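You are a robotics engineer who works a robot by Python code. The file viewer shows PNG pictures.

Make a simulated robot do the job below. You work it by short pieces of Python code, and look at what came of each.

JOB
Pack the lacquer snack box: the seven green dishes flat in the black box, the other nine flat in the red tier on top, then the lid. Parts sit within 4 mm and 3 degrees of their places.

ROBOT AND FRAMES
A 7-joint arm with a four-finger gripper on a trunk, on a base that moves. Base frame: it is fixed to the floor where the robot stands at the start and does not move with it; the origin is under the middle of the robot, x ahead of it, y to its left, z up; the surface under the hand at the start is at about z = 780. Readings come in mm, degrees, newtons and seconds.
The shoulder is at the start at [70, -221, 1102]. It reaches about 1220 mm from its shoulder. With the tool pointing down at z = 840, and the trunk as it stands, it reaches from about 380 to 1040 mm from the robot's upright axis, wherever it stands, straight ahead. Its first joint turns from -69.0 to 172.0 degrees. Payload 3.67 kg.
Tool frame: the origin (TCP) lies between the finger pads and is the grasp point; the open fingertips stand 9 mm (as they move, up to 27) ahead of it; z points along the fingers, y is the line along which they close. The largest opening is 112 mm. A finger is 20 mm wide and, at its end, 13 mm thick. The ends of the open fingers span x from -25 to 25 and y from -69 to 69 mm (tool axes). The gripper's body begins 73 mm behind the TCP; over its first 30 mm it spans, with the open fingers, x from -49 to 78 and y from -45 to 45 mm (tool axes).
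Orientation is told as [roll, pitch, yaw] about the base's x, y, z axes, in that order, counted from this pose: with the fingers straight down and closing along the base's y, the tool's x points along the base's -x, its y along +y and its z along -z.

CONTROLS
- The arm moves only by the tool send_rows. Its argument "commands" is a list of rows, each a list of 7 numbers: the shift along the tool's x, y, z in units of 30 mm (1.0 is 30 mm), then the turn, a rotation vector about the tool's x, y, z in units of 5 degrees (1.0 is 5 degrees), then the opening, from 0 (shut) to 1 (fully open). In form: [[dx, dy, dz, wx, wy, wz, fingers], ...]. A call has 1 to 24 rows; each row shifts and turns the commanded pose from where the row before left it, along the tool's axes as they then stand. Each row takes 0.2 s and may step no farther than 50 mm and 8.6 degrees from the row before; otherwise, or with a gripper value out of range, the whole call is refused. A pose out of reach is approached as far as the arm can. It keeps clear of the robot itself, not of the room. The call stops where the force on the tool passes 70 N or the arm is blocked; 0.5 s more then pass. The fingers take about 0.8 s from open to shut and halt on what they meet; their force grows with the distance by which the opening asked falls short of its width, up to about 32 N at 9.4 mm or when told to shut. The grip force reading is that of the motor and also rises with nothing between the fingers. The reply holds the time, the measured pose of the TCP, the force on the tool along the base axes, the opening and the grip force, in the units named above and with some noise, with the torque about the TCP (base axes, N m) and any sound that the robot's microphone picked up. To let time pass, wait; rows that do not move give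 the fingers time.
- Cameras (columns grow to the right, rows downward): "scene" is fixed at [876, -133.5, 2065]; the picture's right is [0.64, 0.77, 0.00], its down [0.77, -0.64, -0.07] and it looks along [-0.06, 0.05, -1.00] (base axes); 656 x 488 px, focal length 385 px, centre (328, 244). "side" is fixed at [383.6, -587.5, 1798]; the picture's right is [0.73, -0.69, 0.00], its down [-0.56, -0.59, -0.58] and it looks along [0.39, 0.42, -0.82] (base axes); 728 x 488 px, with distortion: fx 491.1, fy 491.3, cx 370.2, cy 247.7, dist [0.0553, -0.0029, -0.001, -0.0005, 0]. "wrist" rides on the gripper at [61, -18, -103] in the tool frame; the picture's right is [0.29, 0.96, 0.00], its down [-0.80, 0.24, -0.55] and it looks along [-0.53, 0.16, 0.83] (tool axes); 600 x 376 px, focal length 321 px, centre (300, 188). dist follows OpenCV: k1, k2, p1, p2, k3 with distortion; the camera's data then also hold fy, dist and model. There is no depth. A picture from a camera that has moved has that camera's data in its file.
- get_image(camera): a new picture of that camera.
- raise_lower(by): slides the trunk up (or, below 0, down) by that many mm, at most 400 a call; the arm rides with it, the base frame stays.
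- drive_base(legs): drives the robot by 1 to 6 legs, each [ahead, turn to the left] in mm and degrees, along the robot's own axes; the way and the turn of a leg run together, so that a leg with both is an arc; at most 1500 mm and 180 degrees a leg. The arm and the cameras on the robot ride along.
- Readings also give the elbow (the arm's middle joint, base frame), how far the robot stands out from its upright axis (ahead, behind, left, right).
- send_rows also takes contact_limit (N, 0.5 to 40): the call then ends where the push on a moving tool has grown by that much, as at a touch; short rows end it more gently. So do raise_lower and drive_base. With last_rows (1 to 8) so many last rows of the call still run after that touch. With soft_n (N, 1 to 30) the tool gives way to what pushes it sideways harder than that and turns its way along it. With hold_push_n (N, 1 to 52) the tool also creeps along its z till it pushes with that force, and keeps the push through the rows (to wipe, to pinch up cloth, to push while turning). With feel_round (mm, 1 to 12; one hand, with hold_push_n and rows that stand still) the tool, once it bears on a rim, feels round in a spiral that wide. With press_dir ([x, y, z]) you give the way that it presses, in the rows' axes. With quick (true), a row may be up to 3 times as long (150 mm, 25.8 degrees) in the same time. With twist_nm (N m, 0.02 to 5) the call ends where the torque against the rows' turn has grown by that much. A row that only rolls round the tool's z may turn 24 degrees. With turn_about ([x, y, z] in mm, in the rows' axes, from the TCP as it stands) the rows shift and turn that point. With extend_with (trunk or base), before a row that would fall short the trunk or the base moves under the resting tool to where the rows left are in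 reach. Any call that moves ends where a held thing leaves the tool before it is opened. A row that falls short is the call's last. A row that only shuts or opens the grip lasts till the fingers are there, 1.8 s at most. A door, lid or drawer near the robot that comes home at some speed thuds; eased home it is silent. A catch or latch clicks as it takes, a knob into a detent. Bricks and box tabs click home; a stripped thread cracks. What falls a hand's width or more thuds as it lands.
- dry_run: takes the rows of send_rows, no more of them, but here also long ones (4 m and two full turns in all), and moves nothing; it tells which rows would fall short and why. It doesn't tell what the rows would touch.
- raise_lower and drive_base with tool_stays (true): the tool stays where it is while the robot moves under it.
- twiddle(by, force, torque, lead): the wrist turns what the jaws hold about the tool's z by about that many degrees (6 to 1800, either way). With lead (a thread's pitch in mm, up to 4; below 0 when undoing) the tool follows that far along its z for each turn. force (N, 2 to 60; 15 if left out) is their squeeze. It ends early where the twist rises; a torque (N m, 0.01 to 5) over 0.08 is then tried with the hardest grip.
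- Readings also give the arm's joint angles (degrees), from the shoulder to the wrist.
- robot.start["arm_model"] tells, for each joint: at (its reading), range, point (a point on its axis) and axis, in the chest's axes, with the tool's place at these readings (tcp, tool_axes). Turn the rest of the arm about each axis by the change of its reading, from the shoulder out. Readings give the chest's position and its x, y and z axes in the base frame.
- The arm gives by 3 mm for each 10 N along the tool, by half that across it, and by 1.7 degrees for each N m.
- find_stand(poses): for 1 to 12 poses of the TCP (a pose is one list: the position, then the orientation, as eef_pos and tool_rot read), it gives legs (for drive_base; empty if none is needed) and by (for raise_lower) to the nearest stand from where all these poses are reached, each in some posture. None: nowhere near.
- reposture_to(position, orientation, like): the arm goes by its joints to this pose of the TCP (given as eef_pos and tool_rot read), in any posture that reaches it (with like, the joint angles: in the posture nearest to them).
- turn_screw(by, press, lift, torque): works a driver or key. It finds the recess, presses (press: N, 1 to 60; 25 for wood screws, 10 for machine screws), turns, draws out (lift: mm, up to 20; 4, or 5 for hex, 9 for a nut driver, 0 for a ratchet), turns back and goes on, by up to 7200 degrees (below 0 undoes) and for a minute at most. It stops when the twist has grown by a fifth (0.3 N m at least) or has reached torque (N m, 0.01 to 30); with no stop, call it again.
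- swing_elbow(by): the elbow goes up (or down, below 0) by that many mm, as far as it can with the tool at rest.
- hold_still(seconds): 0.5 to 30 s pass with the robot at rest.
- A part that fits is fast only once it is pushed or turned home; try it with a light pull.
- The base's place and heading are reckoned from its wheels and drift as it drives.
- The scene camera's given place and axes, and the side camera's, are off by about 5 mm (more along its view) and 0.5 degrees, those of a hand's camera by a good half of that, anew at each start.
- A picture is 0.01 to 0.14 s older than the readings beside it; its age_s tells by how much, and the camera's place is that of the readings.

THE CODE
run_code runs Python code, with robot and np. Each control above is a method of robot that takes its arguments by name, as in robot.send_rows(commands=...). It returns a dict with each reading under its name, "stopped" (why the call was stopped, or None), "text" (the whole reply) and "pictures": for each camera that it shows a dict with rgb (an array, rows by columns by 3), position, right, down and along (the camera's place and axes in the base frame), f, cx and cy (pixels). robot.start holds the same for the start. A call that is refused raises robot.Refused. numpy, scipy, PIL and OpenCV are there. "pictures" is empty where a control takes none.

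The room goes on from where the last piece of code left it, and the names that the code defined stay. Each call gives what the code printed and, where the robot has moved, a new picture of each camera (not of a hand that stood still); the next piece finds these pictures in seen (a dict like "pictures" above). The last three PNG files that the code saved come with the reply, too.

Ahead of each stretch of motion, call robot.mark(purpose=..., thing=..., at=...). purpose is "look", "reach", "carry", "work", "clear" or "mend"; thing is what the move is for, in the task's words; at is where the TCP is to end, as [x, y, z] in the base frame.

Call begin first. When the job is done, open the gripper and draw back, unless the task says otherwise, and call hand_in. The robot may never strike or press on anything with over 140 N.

Request:
begin()

```text
The code runs in /workdir/runs/start0.
time: 0.0
eef_pos: [505.3, 185.6, 1094.7]
tool_rot: [0.0, -0.1, 0.0]
force: [-0.2, 1.3, -0.4]
torque: [0.01, 0.02, -0.01]
width: 112.1
grip_force: 0.1
joint angles: [162.7, -8.2, 45.3, 110.2, -8.4, -52.1, 50.6]
elbow: [245.5, -118.2, 1581.2]
trunk travel left (down, up): [-550.0, 290.0]
robot x, y, heading: [0.3, -2.4, -0.1]
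stands out: [573.0, 280.0, 300.0, 300.0]
chest position: [1.1, 0.9, 1101.1]
chest axes: [[1.0, 0.0, -0.0001], [0.0, 1.0, 0.0001], [0.0001, -0.0001, 1.0]]
at 0 s; pictures: scene, wrist, side
```

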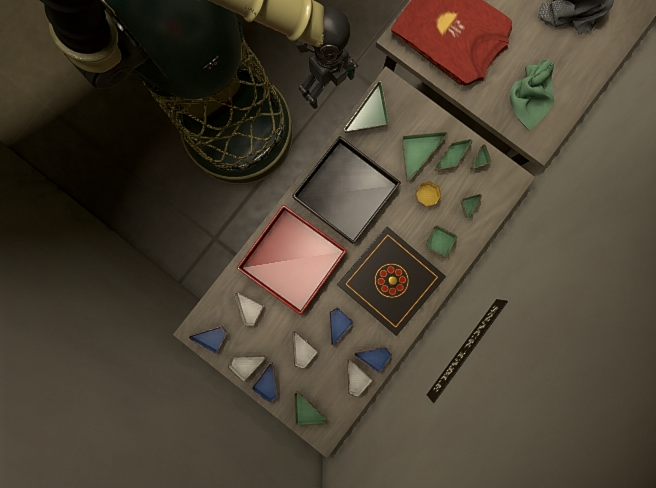

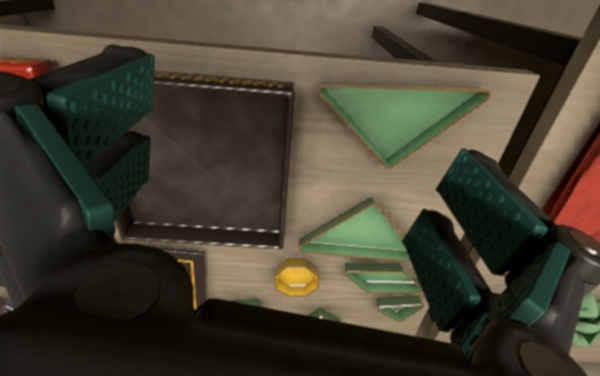

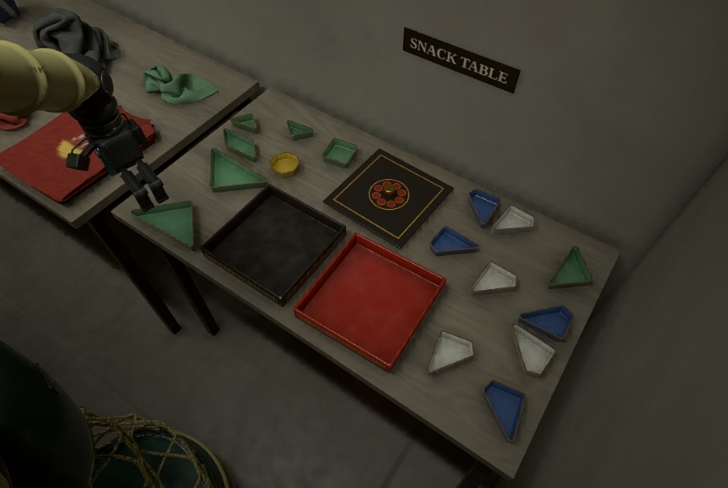

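```python
import cv2, json
from PIL import Image
S=robot.start
for k,v in S.items():
    if k not in('pictures','text'): print(k,v)
for k,p in S['pictures'].items():
    print(k,{a:(b if a!='rgb' else b.shape) for a,b in p.items()})
def up(img,box,s,name):
    x0,y0,x1,y1=box
    c=cv2.resize(img[y0:y1,x0:x1],None,fx=s,fy=s,interpolation=cv2.INTER_CUBIC)
    Image.fromarray(c).save(name)
def gam(im,g=0.7): return (255*(im/255.)**g).astype(np.uint8)
up(gam(S['pictures']['scene']['rgb']),(160,50,550,470),3,'a.png')
up(gam(S['pictures']['side']['rgb']),(100,70,640,488),2.5,'b.png')
up(S['pictures']['wrist']['rgb'],(0,0,600,376),2,'c.png')
```

```text
stopped None
time 0.0
eef_pos [505.3, 185.6, 1094.7]
tool_rot [0.0, -0.1, 0.0]
force [-0.2, 1.3, -0.4]
torque [0.01, 0.02, -0.01]
width 112.1
grip_force 0.1
joint angles [162.7, -8.2, 45.3, 110.2, -8.4, -52.1, 50.6]
elbow [245.5, -118.2, 1581.2]
trunk travel left (down, up) [-550.0, 290.0]
robot x, y, heading [0.3, -2.4, -0.1]
stands out [573.0, 280.0, 300.0, 300.0]
chest position [1.1, 0.9, 1101.1]
chest axes [[1.0, 0.0, -0.0001], [0.0, 1.0, 0.0001], [0.0001, -0.0001, 1.0]]
arm_model {'at': [162.72, -8.24, 45.27, 110.24, -8.35, -52.09, 50.61], 'range': [[-66.0, 170.0], [-23.0, 147.0], [-147.0, 147.0], [2.0, 144.0], [-164.0, 164.0], [-115.0, 115.0], [-172.0, 172.0]], 'point': [[69.9, -136.1, 0.1], [69.9, -221.4, 0.1], [115.7, -199.0, 147.5], [246.1, -121.1, 480.3], [341.2, -13.6, 414.5], [504.6, 185.5, 214.1], [504.6, 185.5, 159.1]], 'axis': [[0.0, -1.0, 0.0001], [0.9549, 0.0, -0.2969], [0.2938, 0.1434, 0.945], [-0.7083, 0.6965, 0.1145], [0.5006, 0.61, -0.6142], [0.7731, -0.6343, 0.0001], [0.0002, 0.0001, -1.0]], 'slides': [False, False, False, False, False, False, False], 'tcp': [504.6, 185.5, -7.4], 'tool_axes': [[-1.0, -0.0004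, -0.0002], [-0.0004, 1.0, 0.0001], [0.0002, 0.0001, -1.0]]}
scene {'position': array([ 876. , -133.5, 2065. ]), 'right': array([0.64  , 0.7684, 0.    ]), 'down': array([ 0.7664, -0.6383, -0.0727]), 'along': array([-0.0559,  0.0465, -0.9974]), 'f': 385.4, 'cx': 328.0, 'cy': 244.0, 'age_s': 0.03, 'rgb': (488, 656, 3)}
wrist {'position': array([ 443.2,  166.6, 1196.8]), 'right': array([-2.897e-01,  9.572e-01, -8.000e-04]), 'down': array([0.7971, 0.2417, 0.5534]), 'along': array([ 0.5298,  0.1596, -0.8329]), 'f': 321.2, 'cx': 300.0, 'cy': 188.0, 'age_s': 0.023, 'rgb': (376, 600, 3)}
side {'position': array([ 383.6, -587.5, 1798. ]), 'right': array([ 0.727 , -0.6866,  0.    ]), 'down': array([-0.5617, -0.5948, -0.5751]), 'along': array([ 0.3949,  0.4181, -0.8181]), 'f': 491.1, 'cx': 370.2, 'cy': 247.7, 'fy': 491.3, 'dist': array([ 0.0553, -0.0029, -0.001 , -0.0005,  0.    ]), 'model': 'radial', 'age_s': 0.016, 'rgb': (488, 728, 3)}
at 0 s; pictures: a.png, b.png, c.png
```

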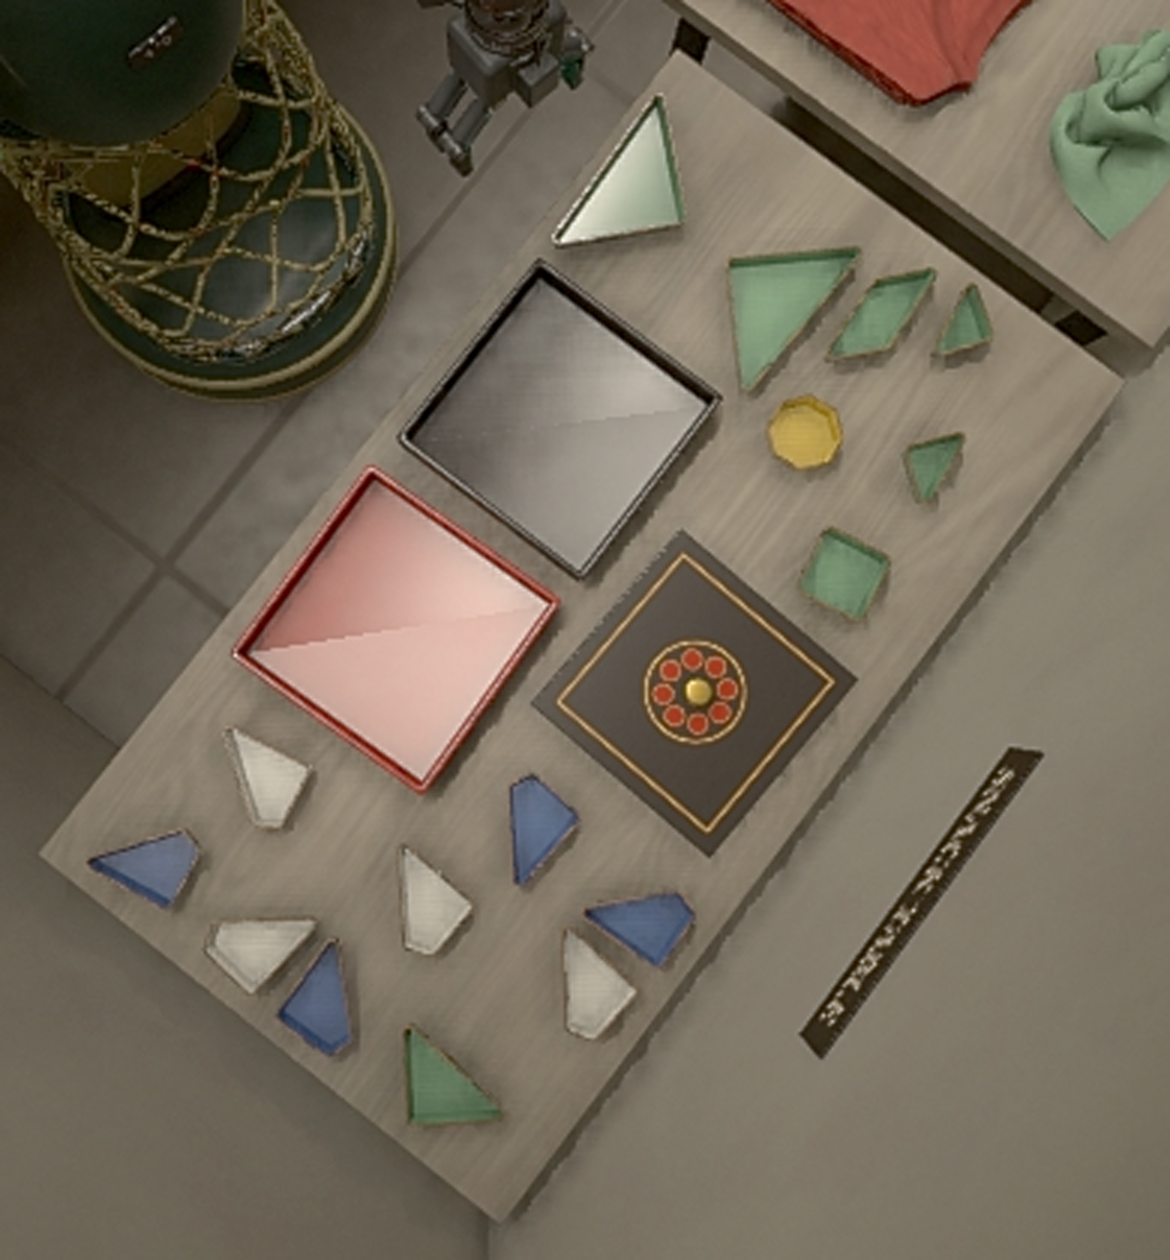

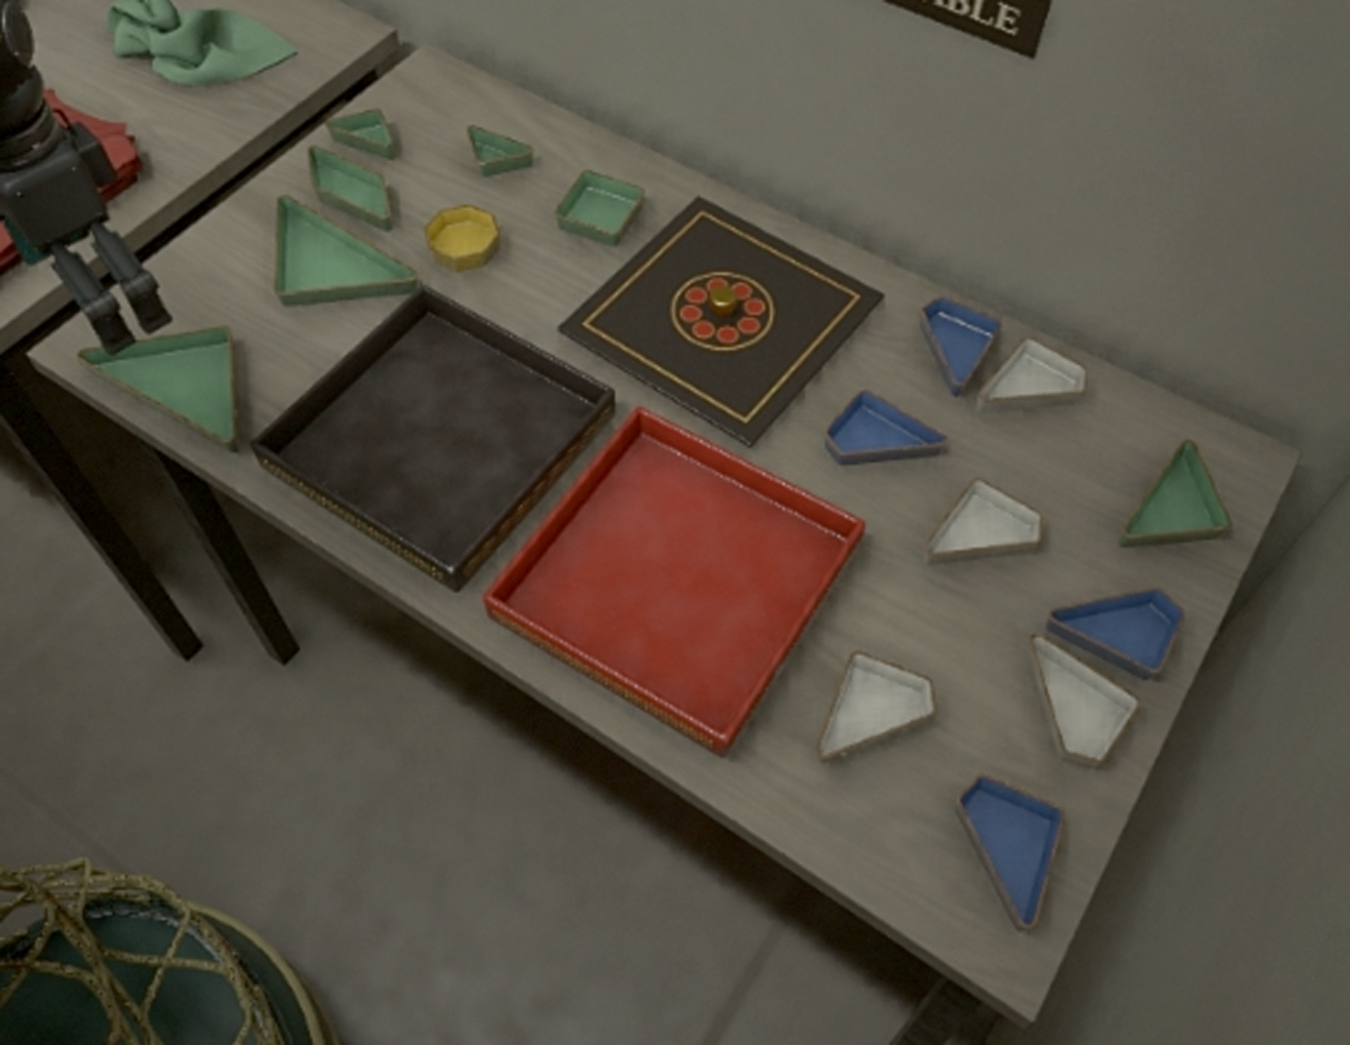

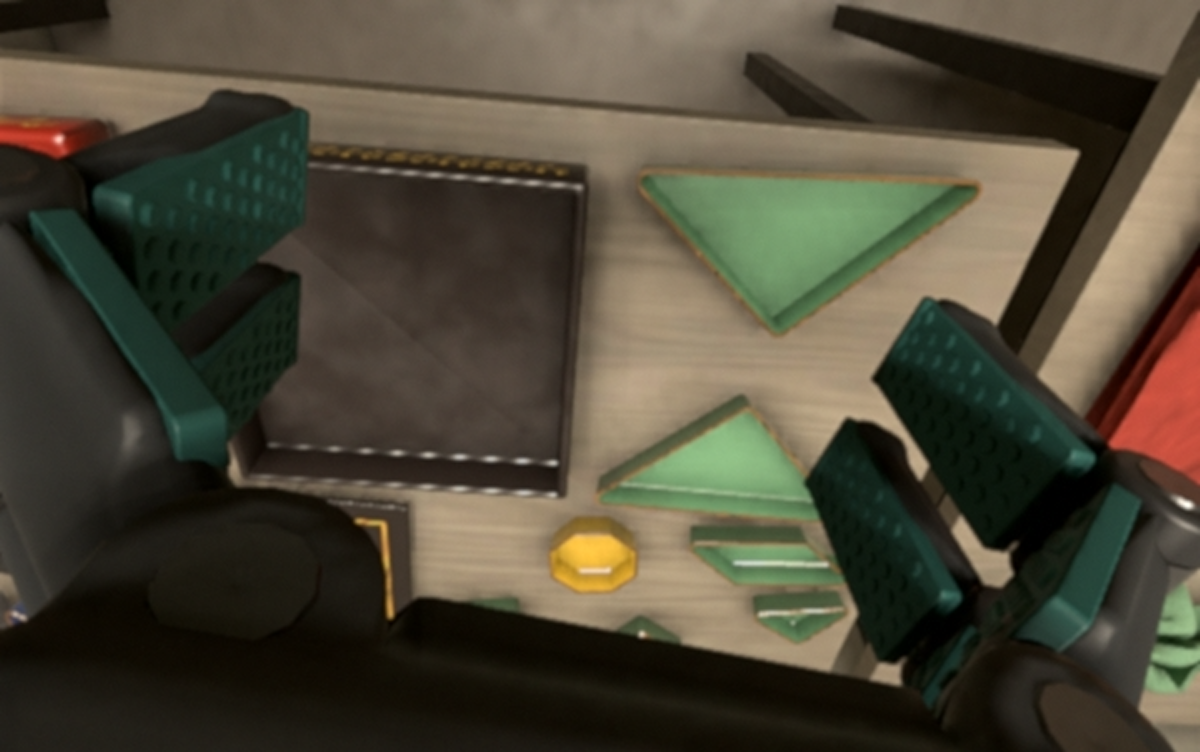

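```python
def grab(cam,n=8):
    ims=[];p=None
    for i in range(n):
        r=robot.get_image(camera=cam); p=r['pictures'][cam]; ims.append(p['rgb'].astype(np.float32))
    p=dict(p); p['rgb']=np.mean(ims,0); p['sd']=np.std(ims,0).mean()
    return p
P0={c:grab(c,10) for c in('scene','side','wrist')}
for c in P0: print(c,P0[c]['sd'],P0[c]['position'],P0[c]['along'])
def proj(p,X):
    X=np.asarray(X,float); d=X-p['position']
    x=d@p['right'];y=d@p['down'];z=d@p['along']
    x=x/z;y=y/z
    if 'dist' in p:
        k1,k2,p1,p2,k3=p['dist']; r2=x*x+y*y; s=1+k1*r2+k2*r2**2+k3*r2**3
        x,y=x*s+2*p1*x*y+p2*(r2+2*x*x), y*s+p1*(r2+2*y*y)+2*p2*x*y
    return np.stack([p['f']*x+p['cx'],p.get('fy',p['f'])*y+p['cy']],-1)
def ray(p,uv):
    uv=np.asarray(uv,float)
    x=(uv[...,0]-p['cx'])/p['f'];y=(uv[...,1]-p['cy'])/p.get('fy',p['f'])
    if 'dist' in p:
        k1,k2,p1,p2,k3=p['dist'];x0,y0=x.copy(),y.copy()
        for i in range(10):
            r2=x*x+y*y;s=1+k1*r2+k2*r2**2+k3*r2**3
            x,y=(x0-(2*p1*x*y+p2*(r2+2*x*x)))/s,(y0-(p1*(r2+2*y*y)+2*p2*x*y))/s
    return x[...,None]*p['right']+y[...,None]*p['down']+p['along']
def back(p,uv,z):
    d=ray(p,uv); t=(z-p['position'][2])/d[...,2]
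    return p['position']+d*t[...,None]
def ortho(p,z,xr,yr,s=1.0,grid=50,g=0.7):
    # picture: up = +x , left = +y
    xs=xr[1]-(np.arange(int((xr[1]-xr[0])*s))+.5)/s; ys=yr[1]-(np.arange(int((yr[1]-yr[0])*s))+.5)/s
    X,Y=np.meshgrid(xs,ys,indexing='ij')
    uv=proj(p,np.stack([X,Y,np.full_like(X,z)],-1)).astype(np.float32)
    im=cv2.remap(p['rgb'].astype(np.float32),uv[...,0]-OFF,uv[...,1]-OFF,cv2.INTER_CUBIC)
    im=gam(np.clip(im,0,255),g).copy()
    if grid:
        for x in range(int(np.ceil(xr[0]/grid)*grid),int(xr[1]),grid):
            r=int((xr[1]-x)*s); cv2.putText(im,str(x),(2,r),0,0.4,(255,255,0),1)
            for y in range(int(np.ceil(yr[0]/grid)*grid),int(yr[1]),grid):
                c=int((yr[1]-y)*s); cv2.drawMarker(im,(c,r),(0,255,255),cv2.MARKER_CROSS,5,1)
        for y in range(int(np.ceil(yr[0]/grid)*grid),int(yr[1]),grid):
            c=int((yr[1]-y)*s); cv2.putText(im,str(y),(c-10,12),0,0.4,(255,255,0),1)
    return im
OFF=0.5
def save(im,n): Image.fromarray(im).save(n)
save(ortho(P0['scene'],805,(400,1100),(-720,480),1.3),'a.png')
save(ortho(P0['side'],805,(400,1100),(-720,480),1.3),'b.png')
save(ortho(P0['wrist'],805,(400,1100),(-200,480),1.5),'c.png')
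```

```text
scene 0.70055664 [ 876.  -133.5 2065. ] [-0.0559  0.0465 -0.9974]
side 0.7030818 [ 383.6 -587.5 1798. ] [ 0.3949  0.4181 -0.8181]
wrist 3.8189392 [ 443.2  166.6 1196.8] [ 0.5298  0.1596 -0.8329]
at 0 s; pictures: a.png, b.png, c.png
```

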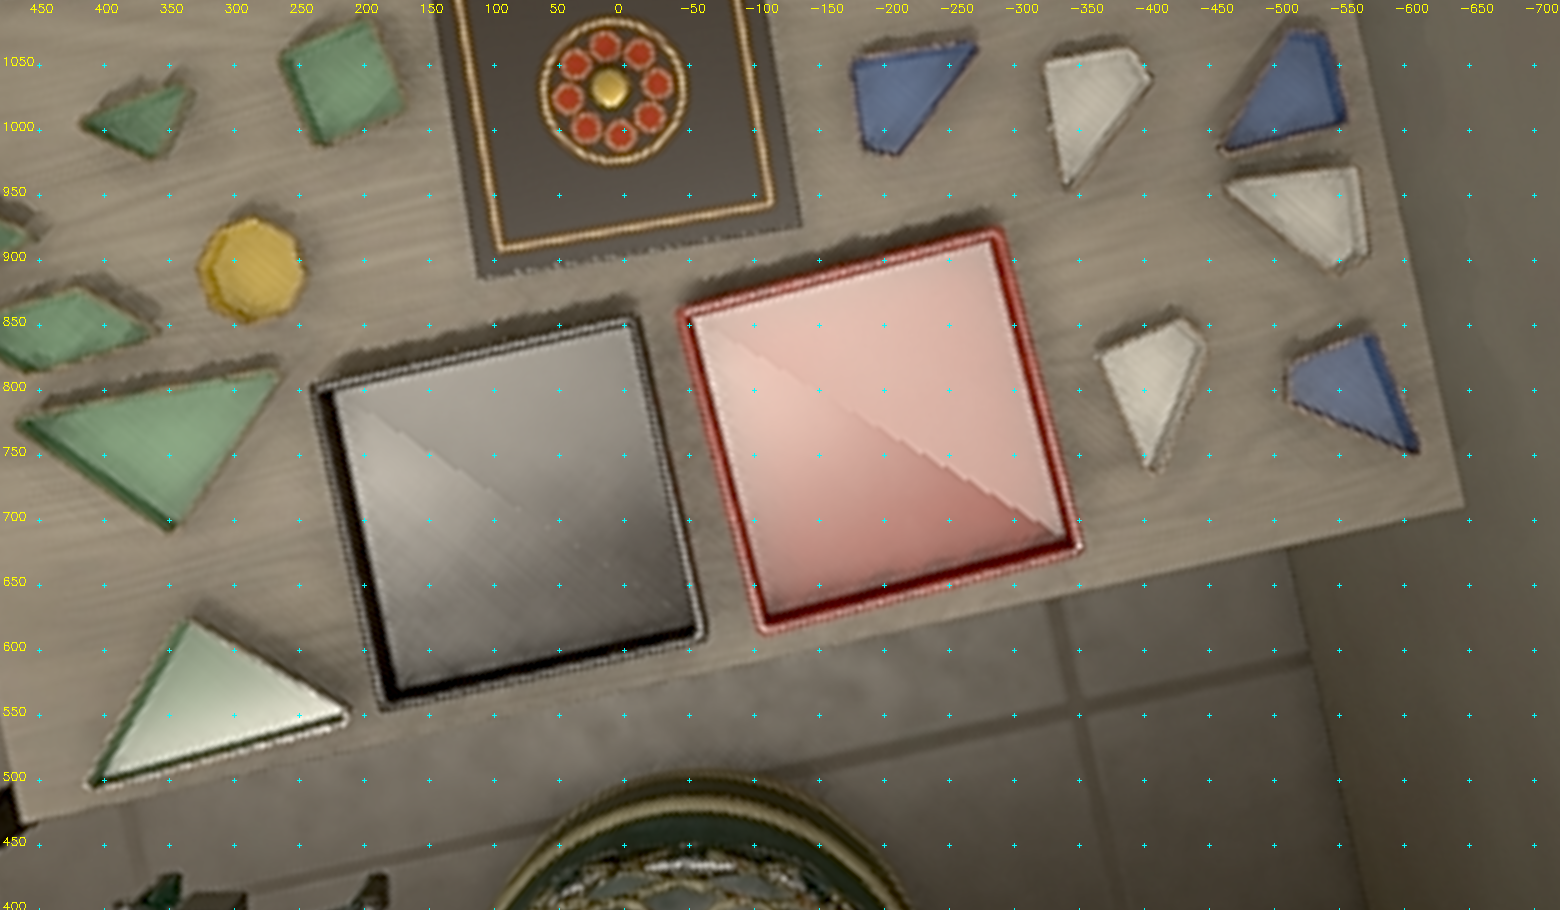

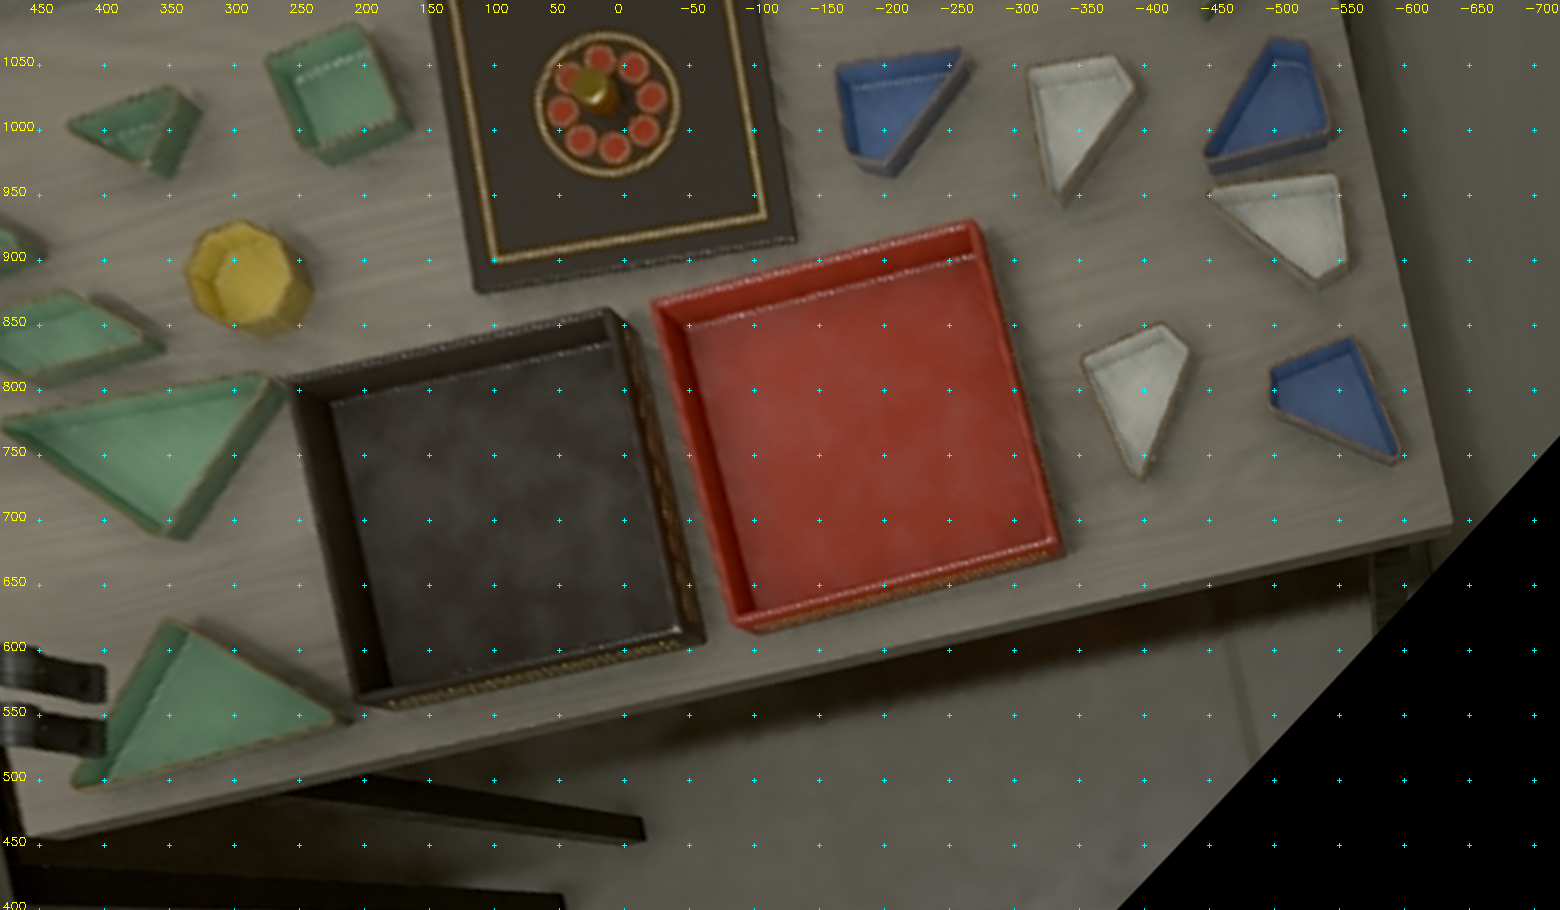

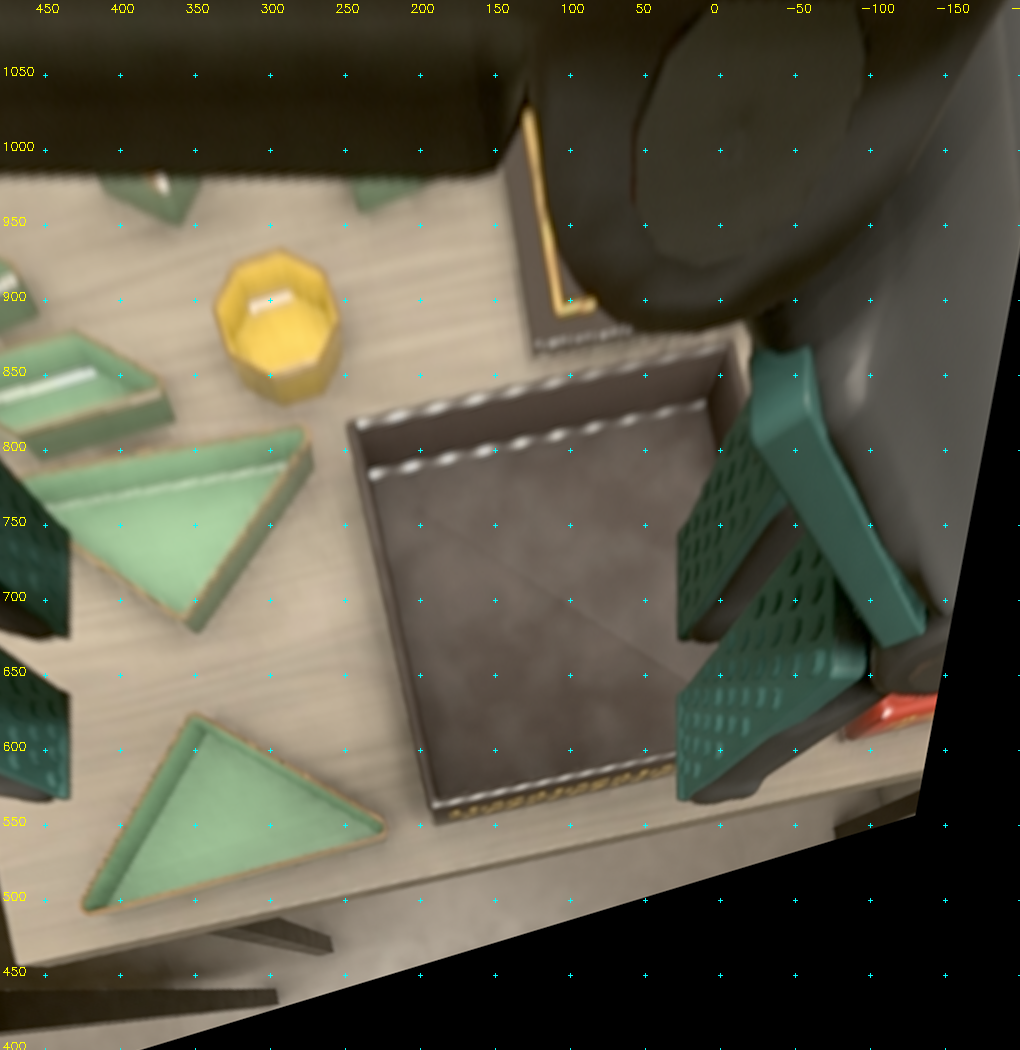

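```python
save(ortho(P0['scene'],800,(440,1280),(-660,620),1.3),'a.png')
save(ortho(P0['side'],800,(440,1280),(-660,620),1.3),'b.png')
im=gam(np.clip(P0['side']['rgb'],0,255),0.55)
up(im,(190,140,470,380),5,'c.png')
```

```text
at 0 s; pictures: a.png, b.png, c.png
```

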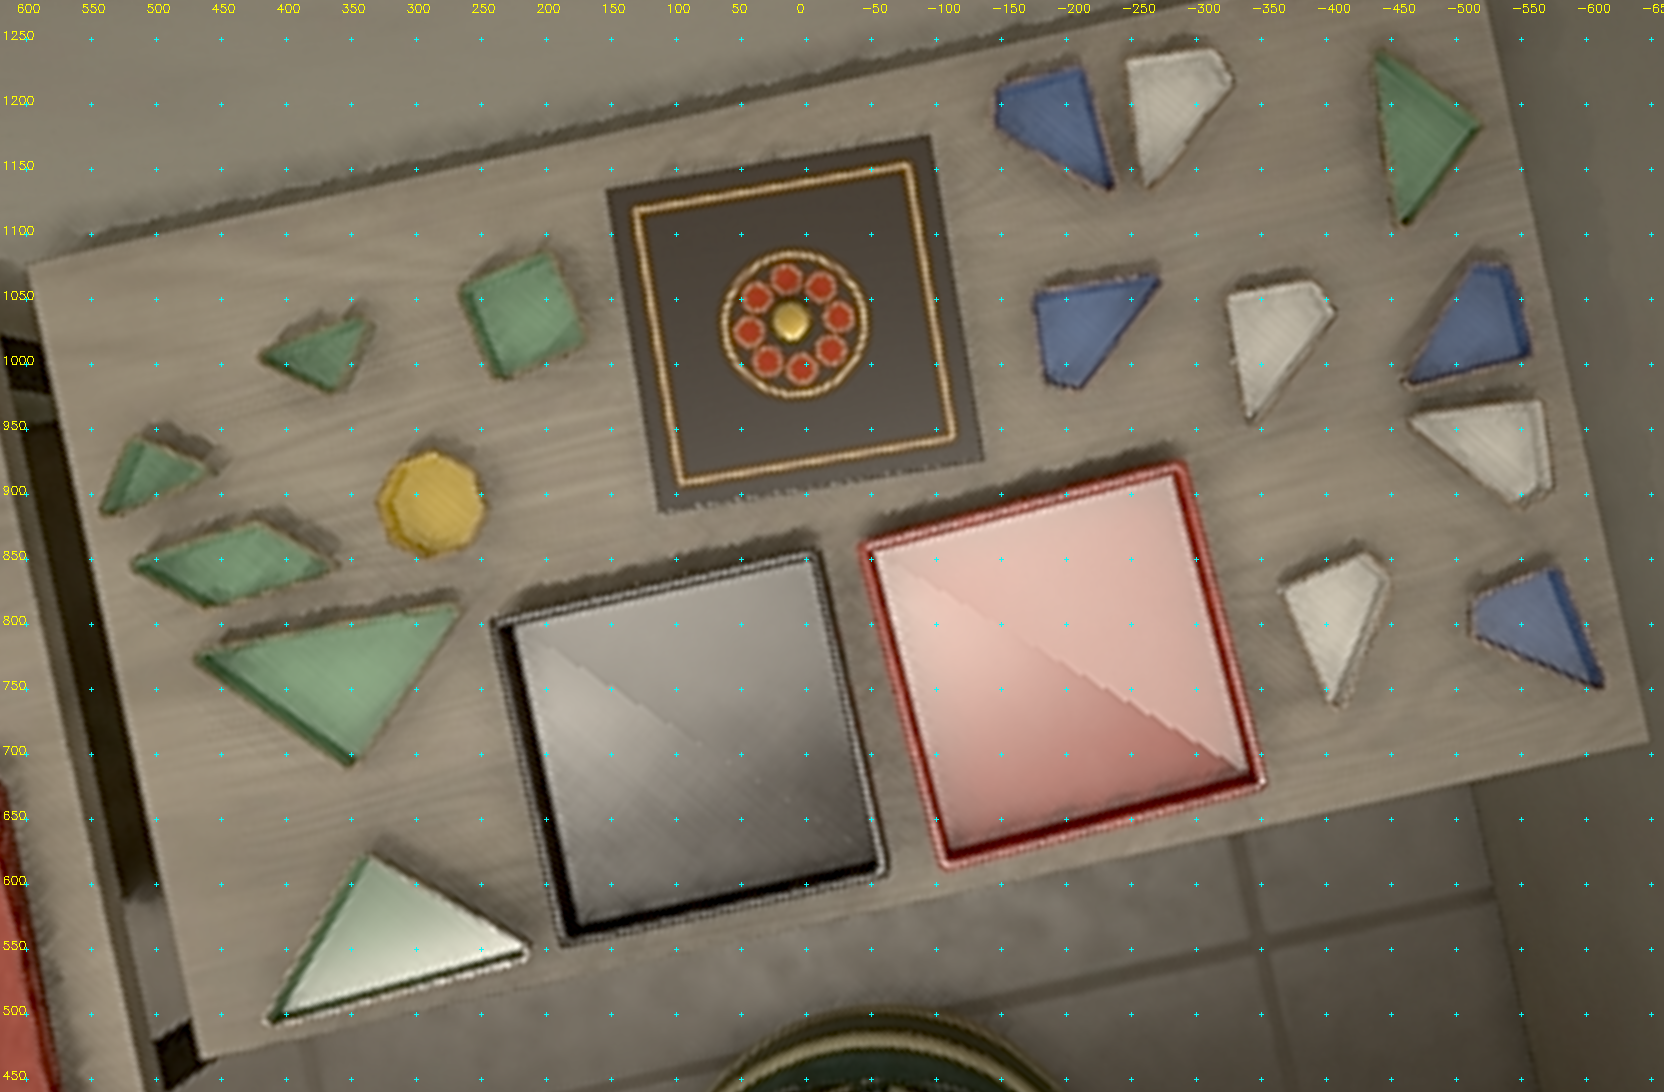

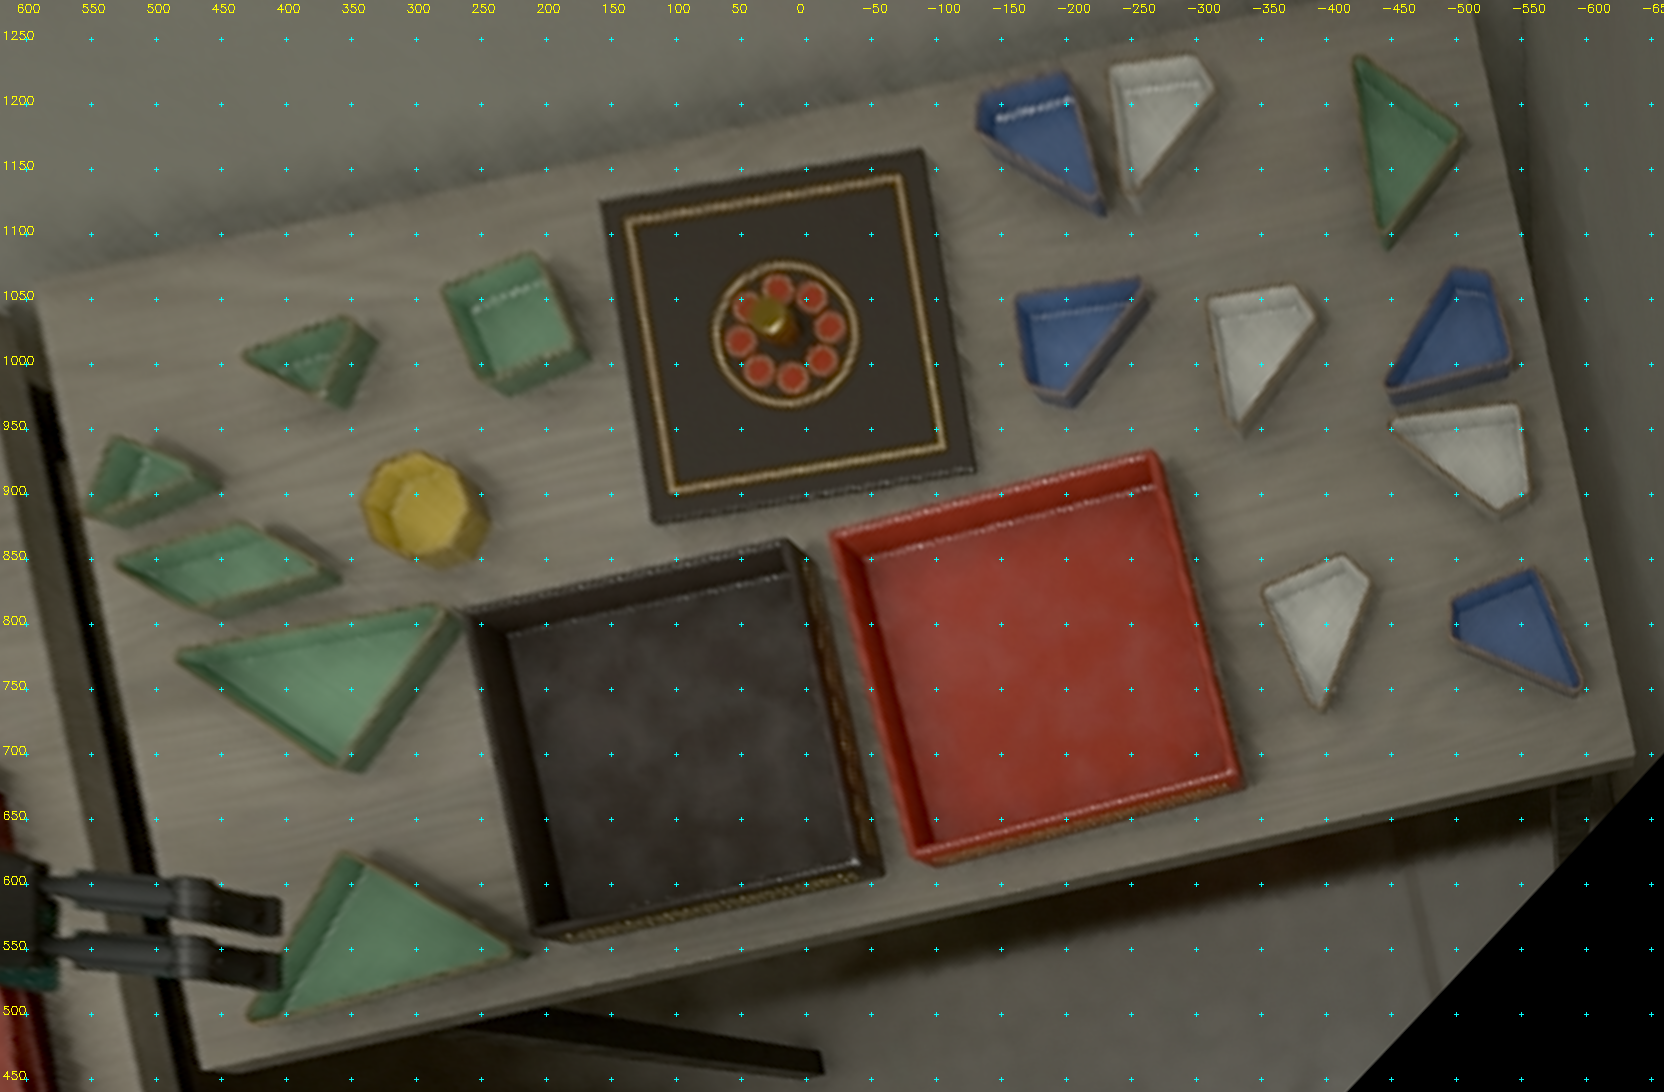

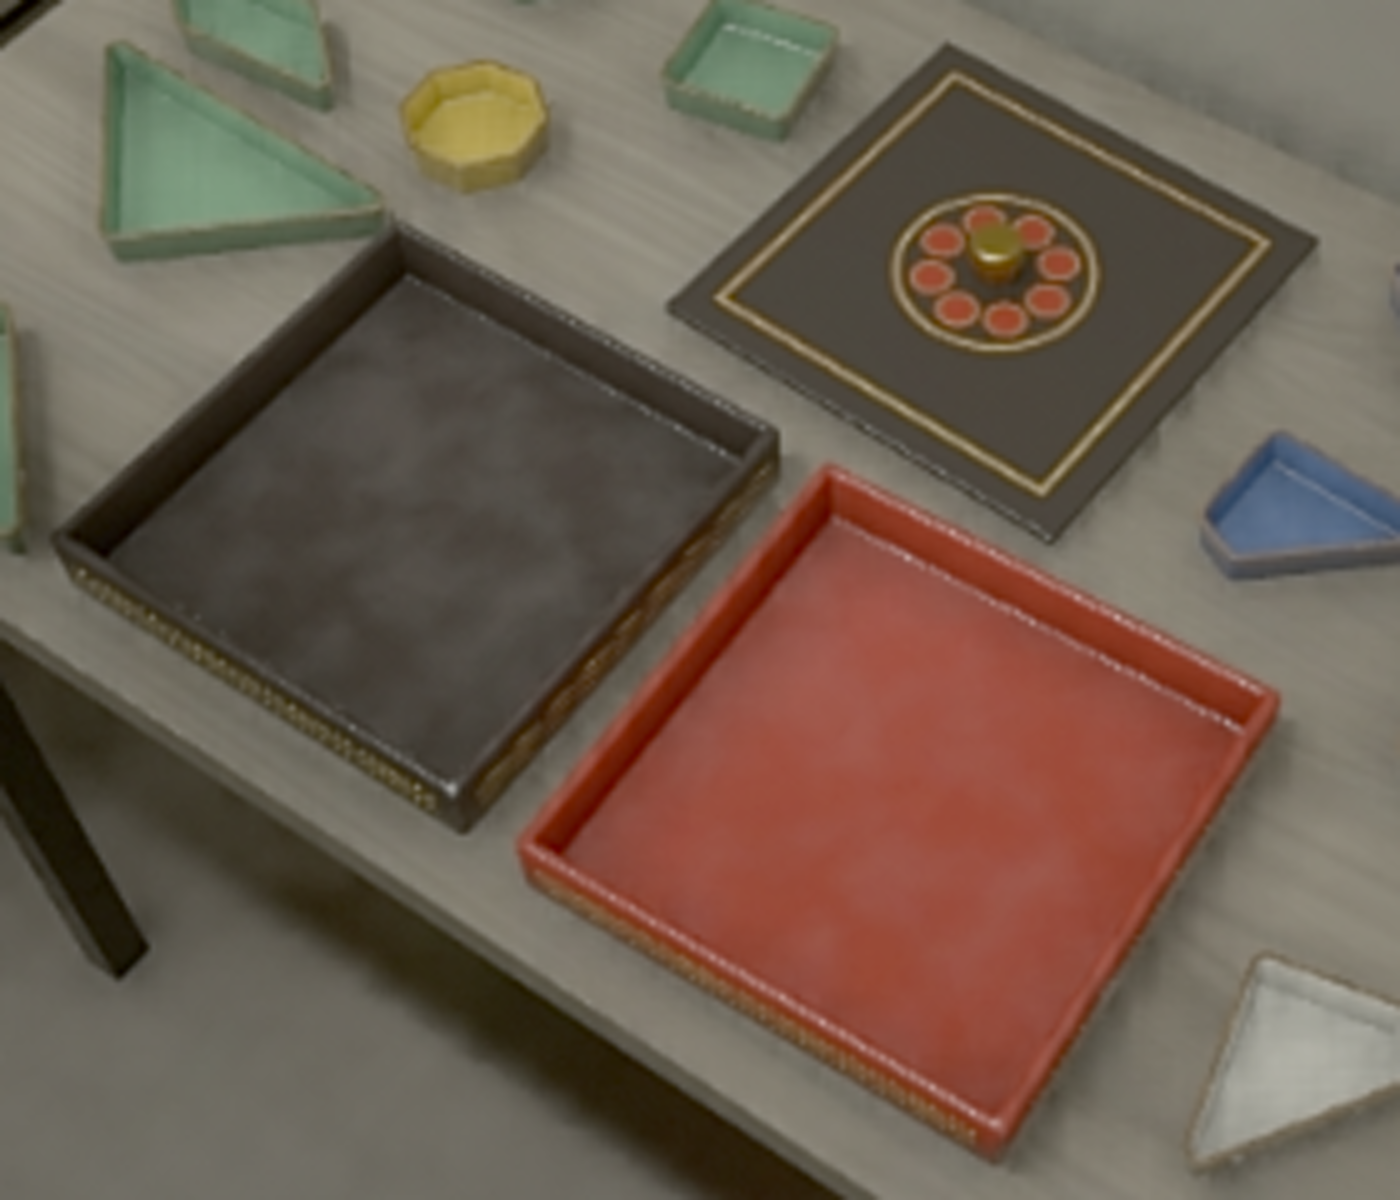

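```python
import time,os
print(os.cpu_count())
from scipy.spatial.transform import Rotation as Rot
from scipy.optimize import least_squares
from scipy.special import ndtr
def R2(a): c,s=np.cos(np.radians(a)),np.sin(np.radians(a)); return np.array([[c,-s],[s,c]])
def ccw(V):
    V=np.asarray(V,float); A=np.sum(V[:,0]*np.roll(V[:,1],-1)-V[:,1]*np.roll(V[:,0],-1)); return V if A>0 else V[::-1]
def inset(V,c):
    V=np.asarray(V,float);e=np.roll(V,-1,0)-V;e/=np.linalg.norm(e,axis=1)[:,None]
    n=np.stack([-e[:,1],e[:,0]],1);m=np.roll(n,1,0)
    return V+c*(n+m)/(1+np.sum(n*m,1))[:,None]
def centroid(V):
    x,y=V[:,0],V[:,1];cr=x*np.roll(y,-1)-y*np.roll(x,-1)
    return np.array([np.sum((x+np.roll(x,-1))*cr),np.sum((y+np.roll(y,-1))*cr)])/(3*cr.sum())
G=dict(L=230.,c=3.,Ro=42.,c2=3.,L2=230.,t=3.,H=22.,fl=3.,W=250.,tb=7.,Hb=35.,flb=5.,Hr=38.,flr=9.,Hl=10.,Wl=250.,z0=780.)
def shape(kind,G):
    L=G['L'];a=G['L2']/2;R=G['Ro'];q=np.sqrt(.5)
    c=G['c']
    if kind=='big': V=[(-L/2,0),(L/2,0),(0,L/2)]
    elif kind=='med': h=L*q; V=[(-h/2,0),(h/2,0),(0,h/2)]
    elif kind=='small': V=[(-L/4,0),(L/4,0),(0,L/4)]
    elif kind=='sq': s=L*q/2; V=[(0,0),(s,0),(s,s),(0,s)]
    elif kind=='parA': V=[(0,0),(L/2,0),(3*L/4,L/4),(L/4,L/4)]
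    elif kind=='parB': V=[(0,0),(L/2,0),(L/4,L/4),(-L/4,L/4)]
    elif kind=='oct': V=[(R*np.cos(k*np.pi/4),R*np.sin(k*np.pi/4)) for k in range(8)]; c=G['c2']
    elif kind=='qA': V=[(R,0),(a,0),(a,a),(R*q,R*q)]; c=G['c2']
    elif kind=='qB': V=[(R*q,-R*q),(a,-a),(a,0),(R,0)]; c=G['c2']
    elif kind in('box','tier','lid'):
        w=(G['Wl'] if kind=='lid' else G['W'])/2; return np.array([(-w,-w),(w,-w),(w,w),(-w,w)])
    V=np.array(V,float); V=V-centroid(V)
    return inset(V,c)
picks={'bigA':[(268,1025),(530,955),(370,852)],'bigB':[(195,657),(460,603),(350,768)],
'par':[(130,566),(255,520),(335,565),(210,608)],'sm1':[(100,516),(133,436),(212,468)],'sm2':[(258,356),(368,316),(332,394)],
'sq':[(458,288),(548,252),(586,342),(497,382)],'med':[(1378,48),(1482,126),(1403,228)],
'oct':[(432,451),(470,466),(486,505),(470,543),(431,558),(393,542),(376,504),(393,466)],
'b1':[(996,88),(1080,66),(1113,190),(995,125)],'w1':[(1127,58),(1215,48),(1236,82),(1146,190)],
'b2':[(1034,291),(1162,274),(1082,388),(1045,386)],'w2':[(1227,290),(1315,280),(1337,312),(1249,423)],
'b3':[(1473,263),(1512,264),(1533,354),(1402,386)],'w3':[(1408,417),(1543,399),(1553,488),(1522,508)],
'w4':[(1280,588),(1366,552),(1390,578),(1337,708)],'b4':[(1468,603),(1560,568),(1604,688),(1470,638)],
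'box':[(490,620),(818,548),(890,876),(562,947)],'tier':[(858,541),(1185,458),(1267,787),(941,870)],'lid':[(606,189),(930,135),(984,460),(660,514)]}
cand={'big':['big'],'par':['parA','parB'],'sm':['small'],'sq':['sq'],'med':['med'],'oct':['oct'],'box':['box'],'tier':['tier'],'lid':['lid'],'b':['qA','qB'],'w':['qA','qB']}
def rigid(A,B):
    a,b=A.mean(0),B.mean(0);A0,B0=A-a,B-b
    th=np.degrees(np.arctan2(np.sum(A0[:,0]*B0[:,1]-A0[:,1]*B0[:,0]),np.sum(A0*B0)))
    t=b-R2(th)@a; return np.array([*t,th]),np.sqrt(np.mean(np.sum((A@R2(th).T+t-B)**2,1)))
OBJ={}
for n,pk in picks.items():
    B=ccw([(1280-r/1.3,620-c/1.3) for c,r in pk])
    key=[k for k in cand if n.startswith(k)][0]
    best=min(((rigid(shape(k,G),np.roll(B,s,0)),k) for k in cand[key] for s in range(len(B))),key=lambda z:z[0][1]+1e-4*abs(z[0][0][2]))
    OBJ[n]=dict(kind=best[1],pose=best[0][0]); print(n,best[1],best[0][0].round(1),round(best[0][1],1))
up(gam(np.clip(P0['wrist']['rgb'],0,255),0.9),(260,60,500,330),5,'a.png')
```

```text
2
bigA big [553.3 320.4 -75.8] 3.7
bigB big [760.6 362.4 100.9] 3.5
par parB [845.6 441.2 -71.4] 3.1
sm1 small [915.4 505.7 -67. ] 3.3
sm2 small [1007.2  374.6  109.5] 4.6
sq sq [1036.9  218.3   22.9] 1.1
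med med [1176.8 -472.5 -172.2] 3.7
oct oct [ 8.920e+02  2.882e+02 -4.000e-01] 3.0
b1 qB [1186.3 -192.7  -74.2] 3.1
w1 qA [1200.9 -282.3   96.7] 2.0
b2 qB [1030.2 -215.8    9.3] 3.0
w2 qA [1022.6 -360.1   97.8] 1.9
b3 qB [1028.3 -514.8 -165.3] 1.6
w3 qA [ 937.7 -532.4    7. ] 0.9
w4 qA [ 805.6 -409.2  113.3] 2.0
b4 qB [ 797.3 -561.9  -67.3] 3.7
box box [704.8  89.2  12.3] 5.7
tier tier [ 769.2 -197.5   14.2] 7.1
lid lid [1030.4    8.5    9.4] 2.2
at 0 s; pictures: a.png
```

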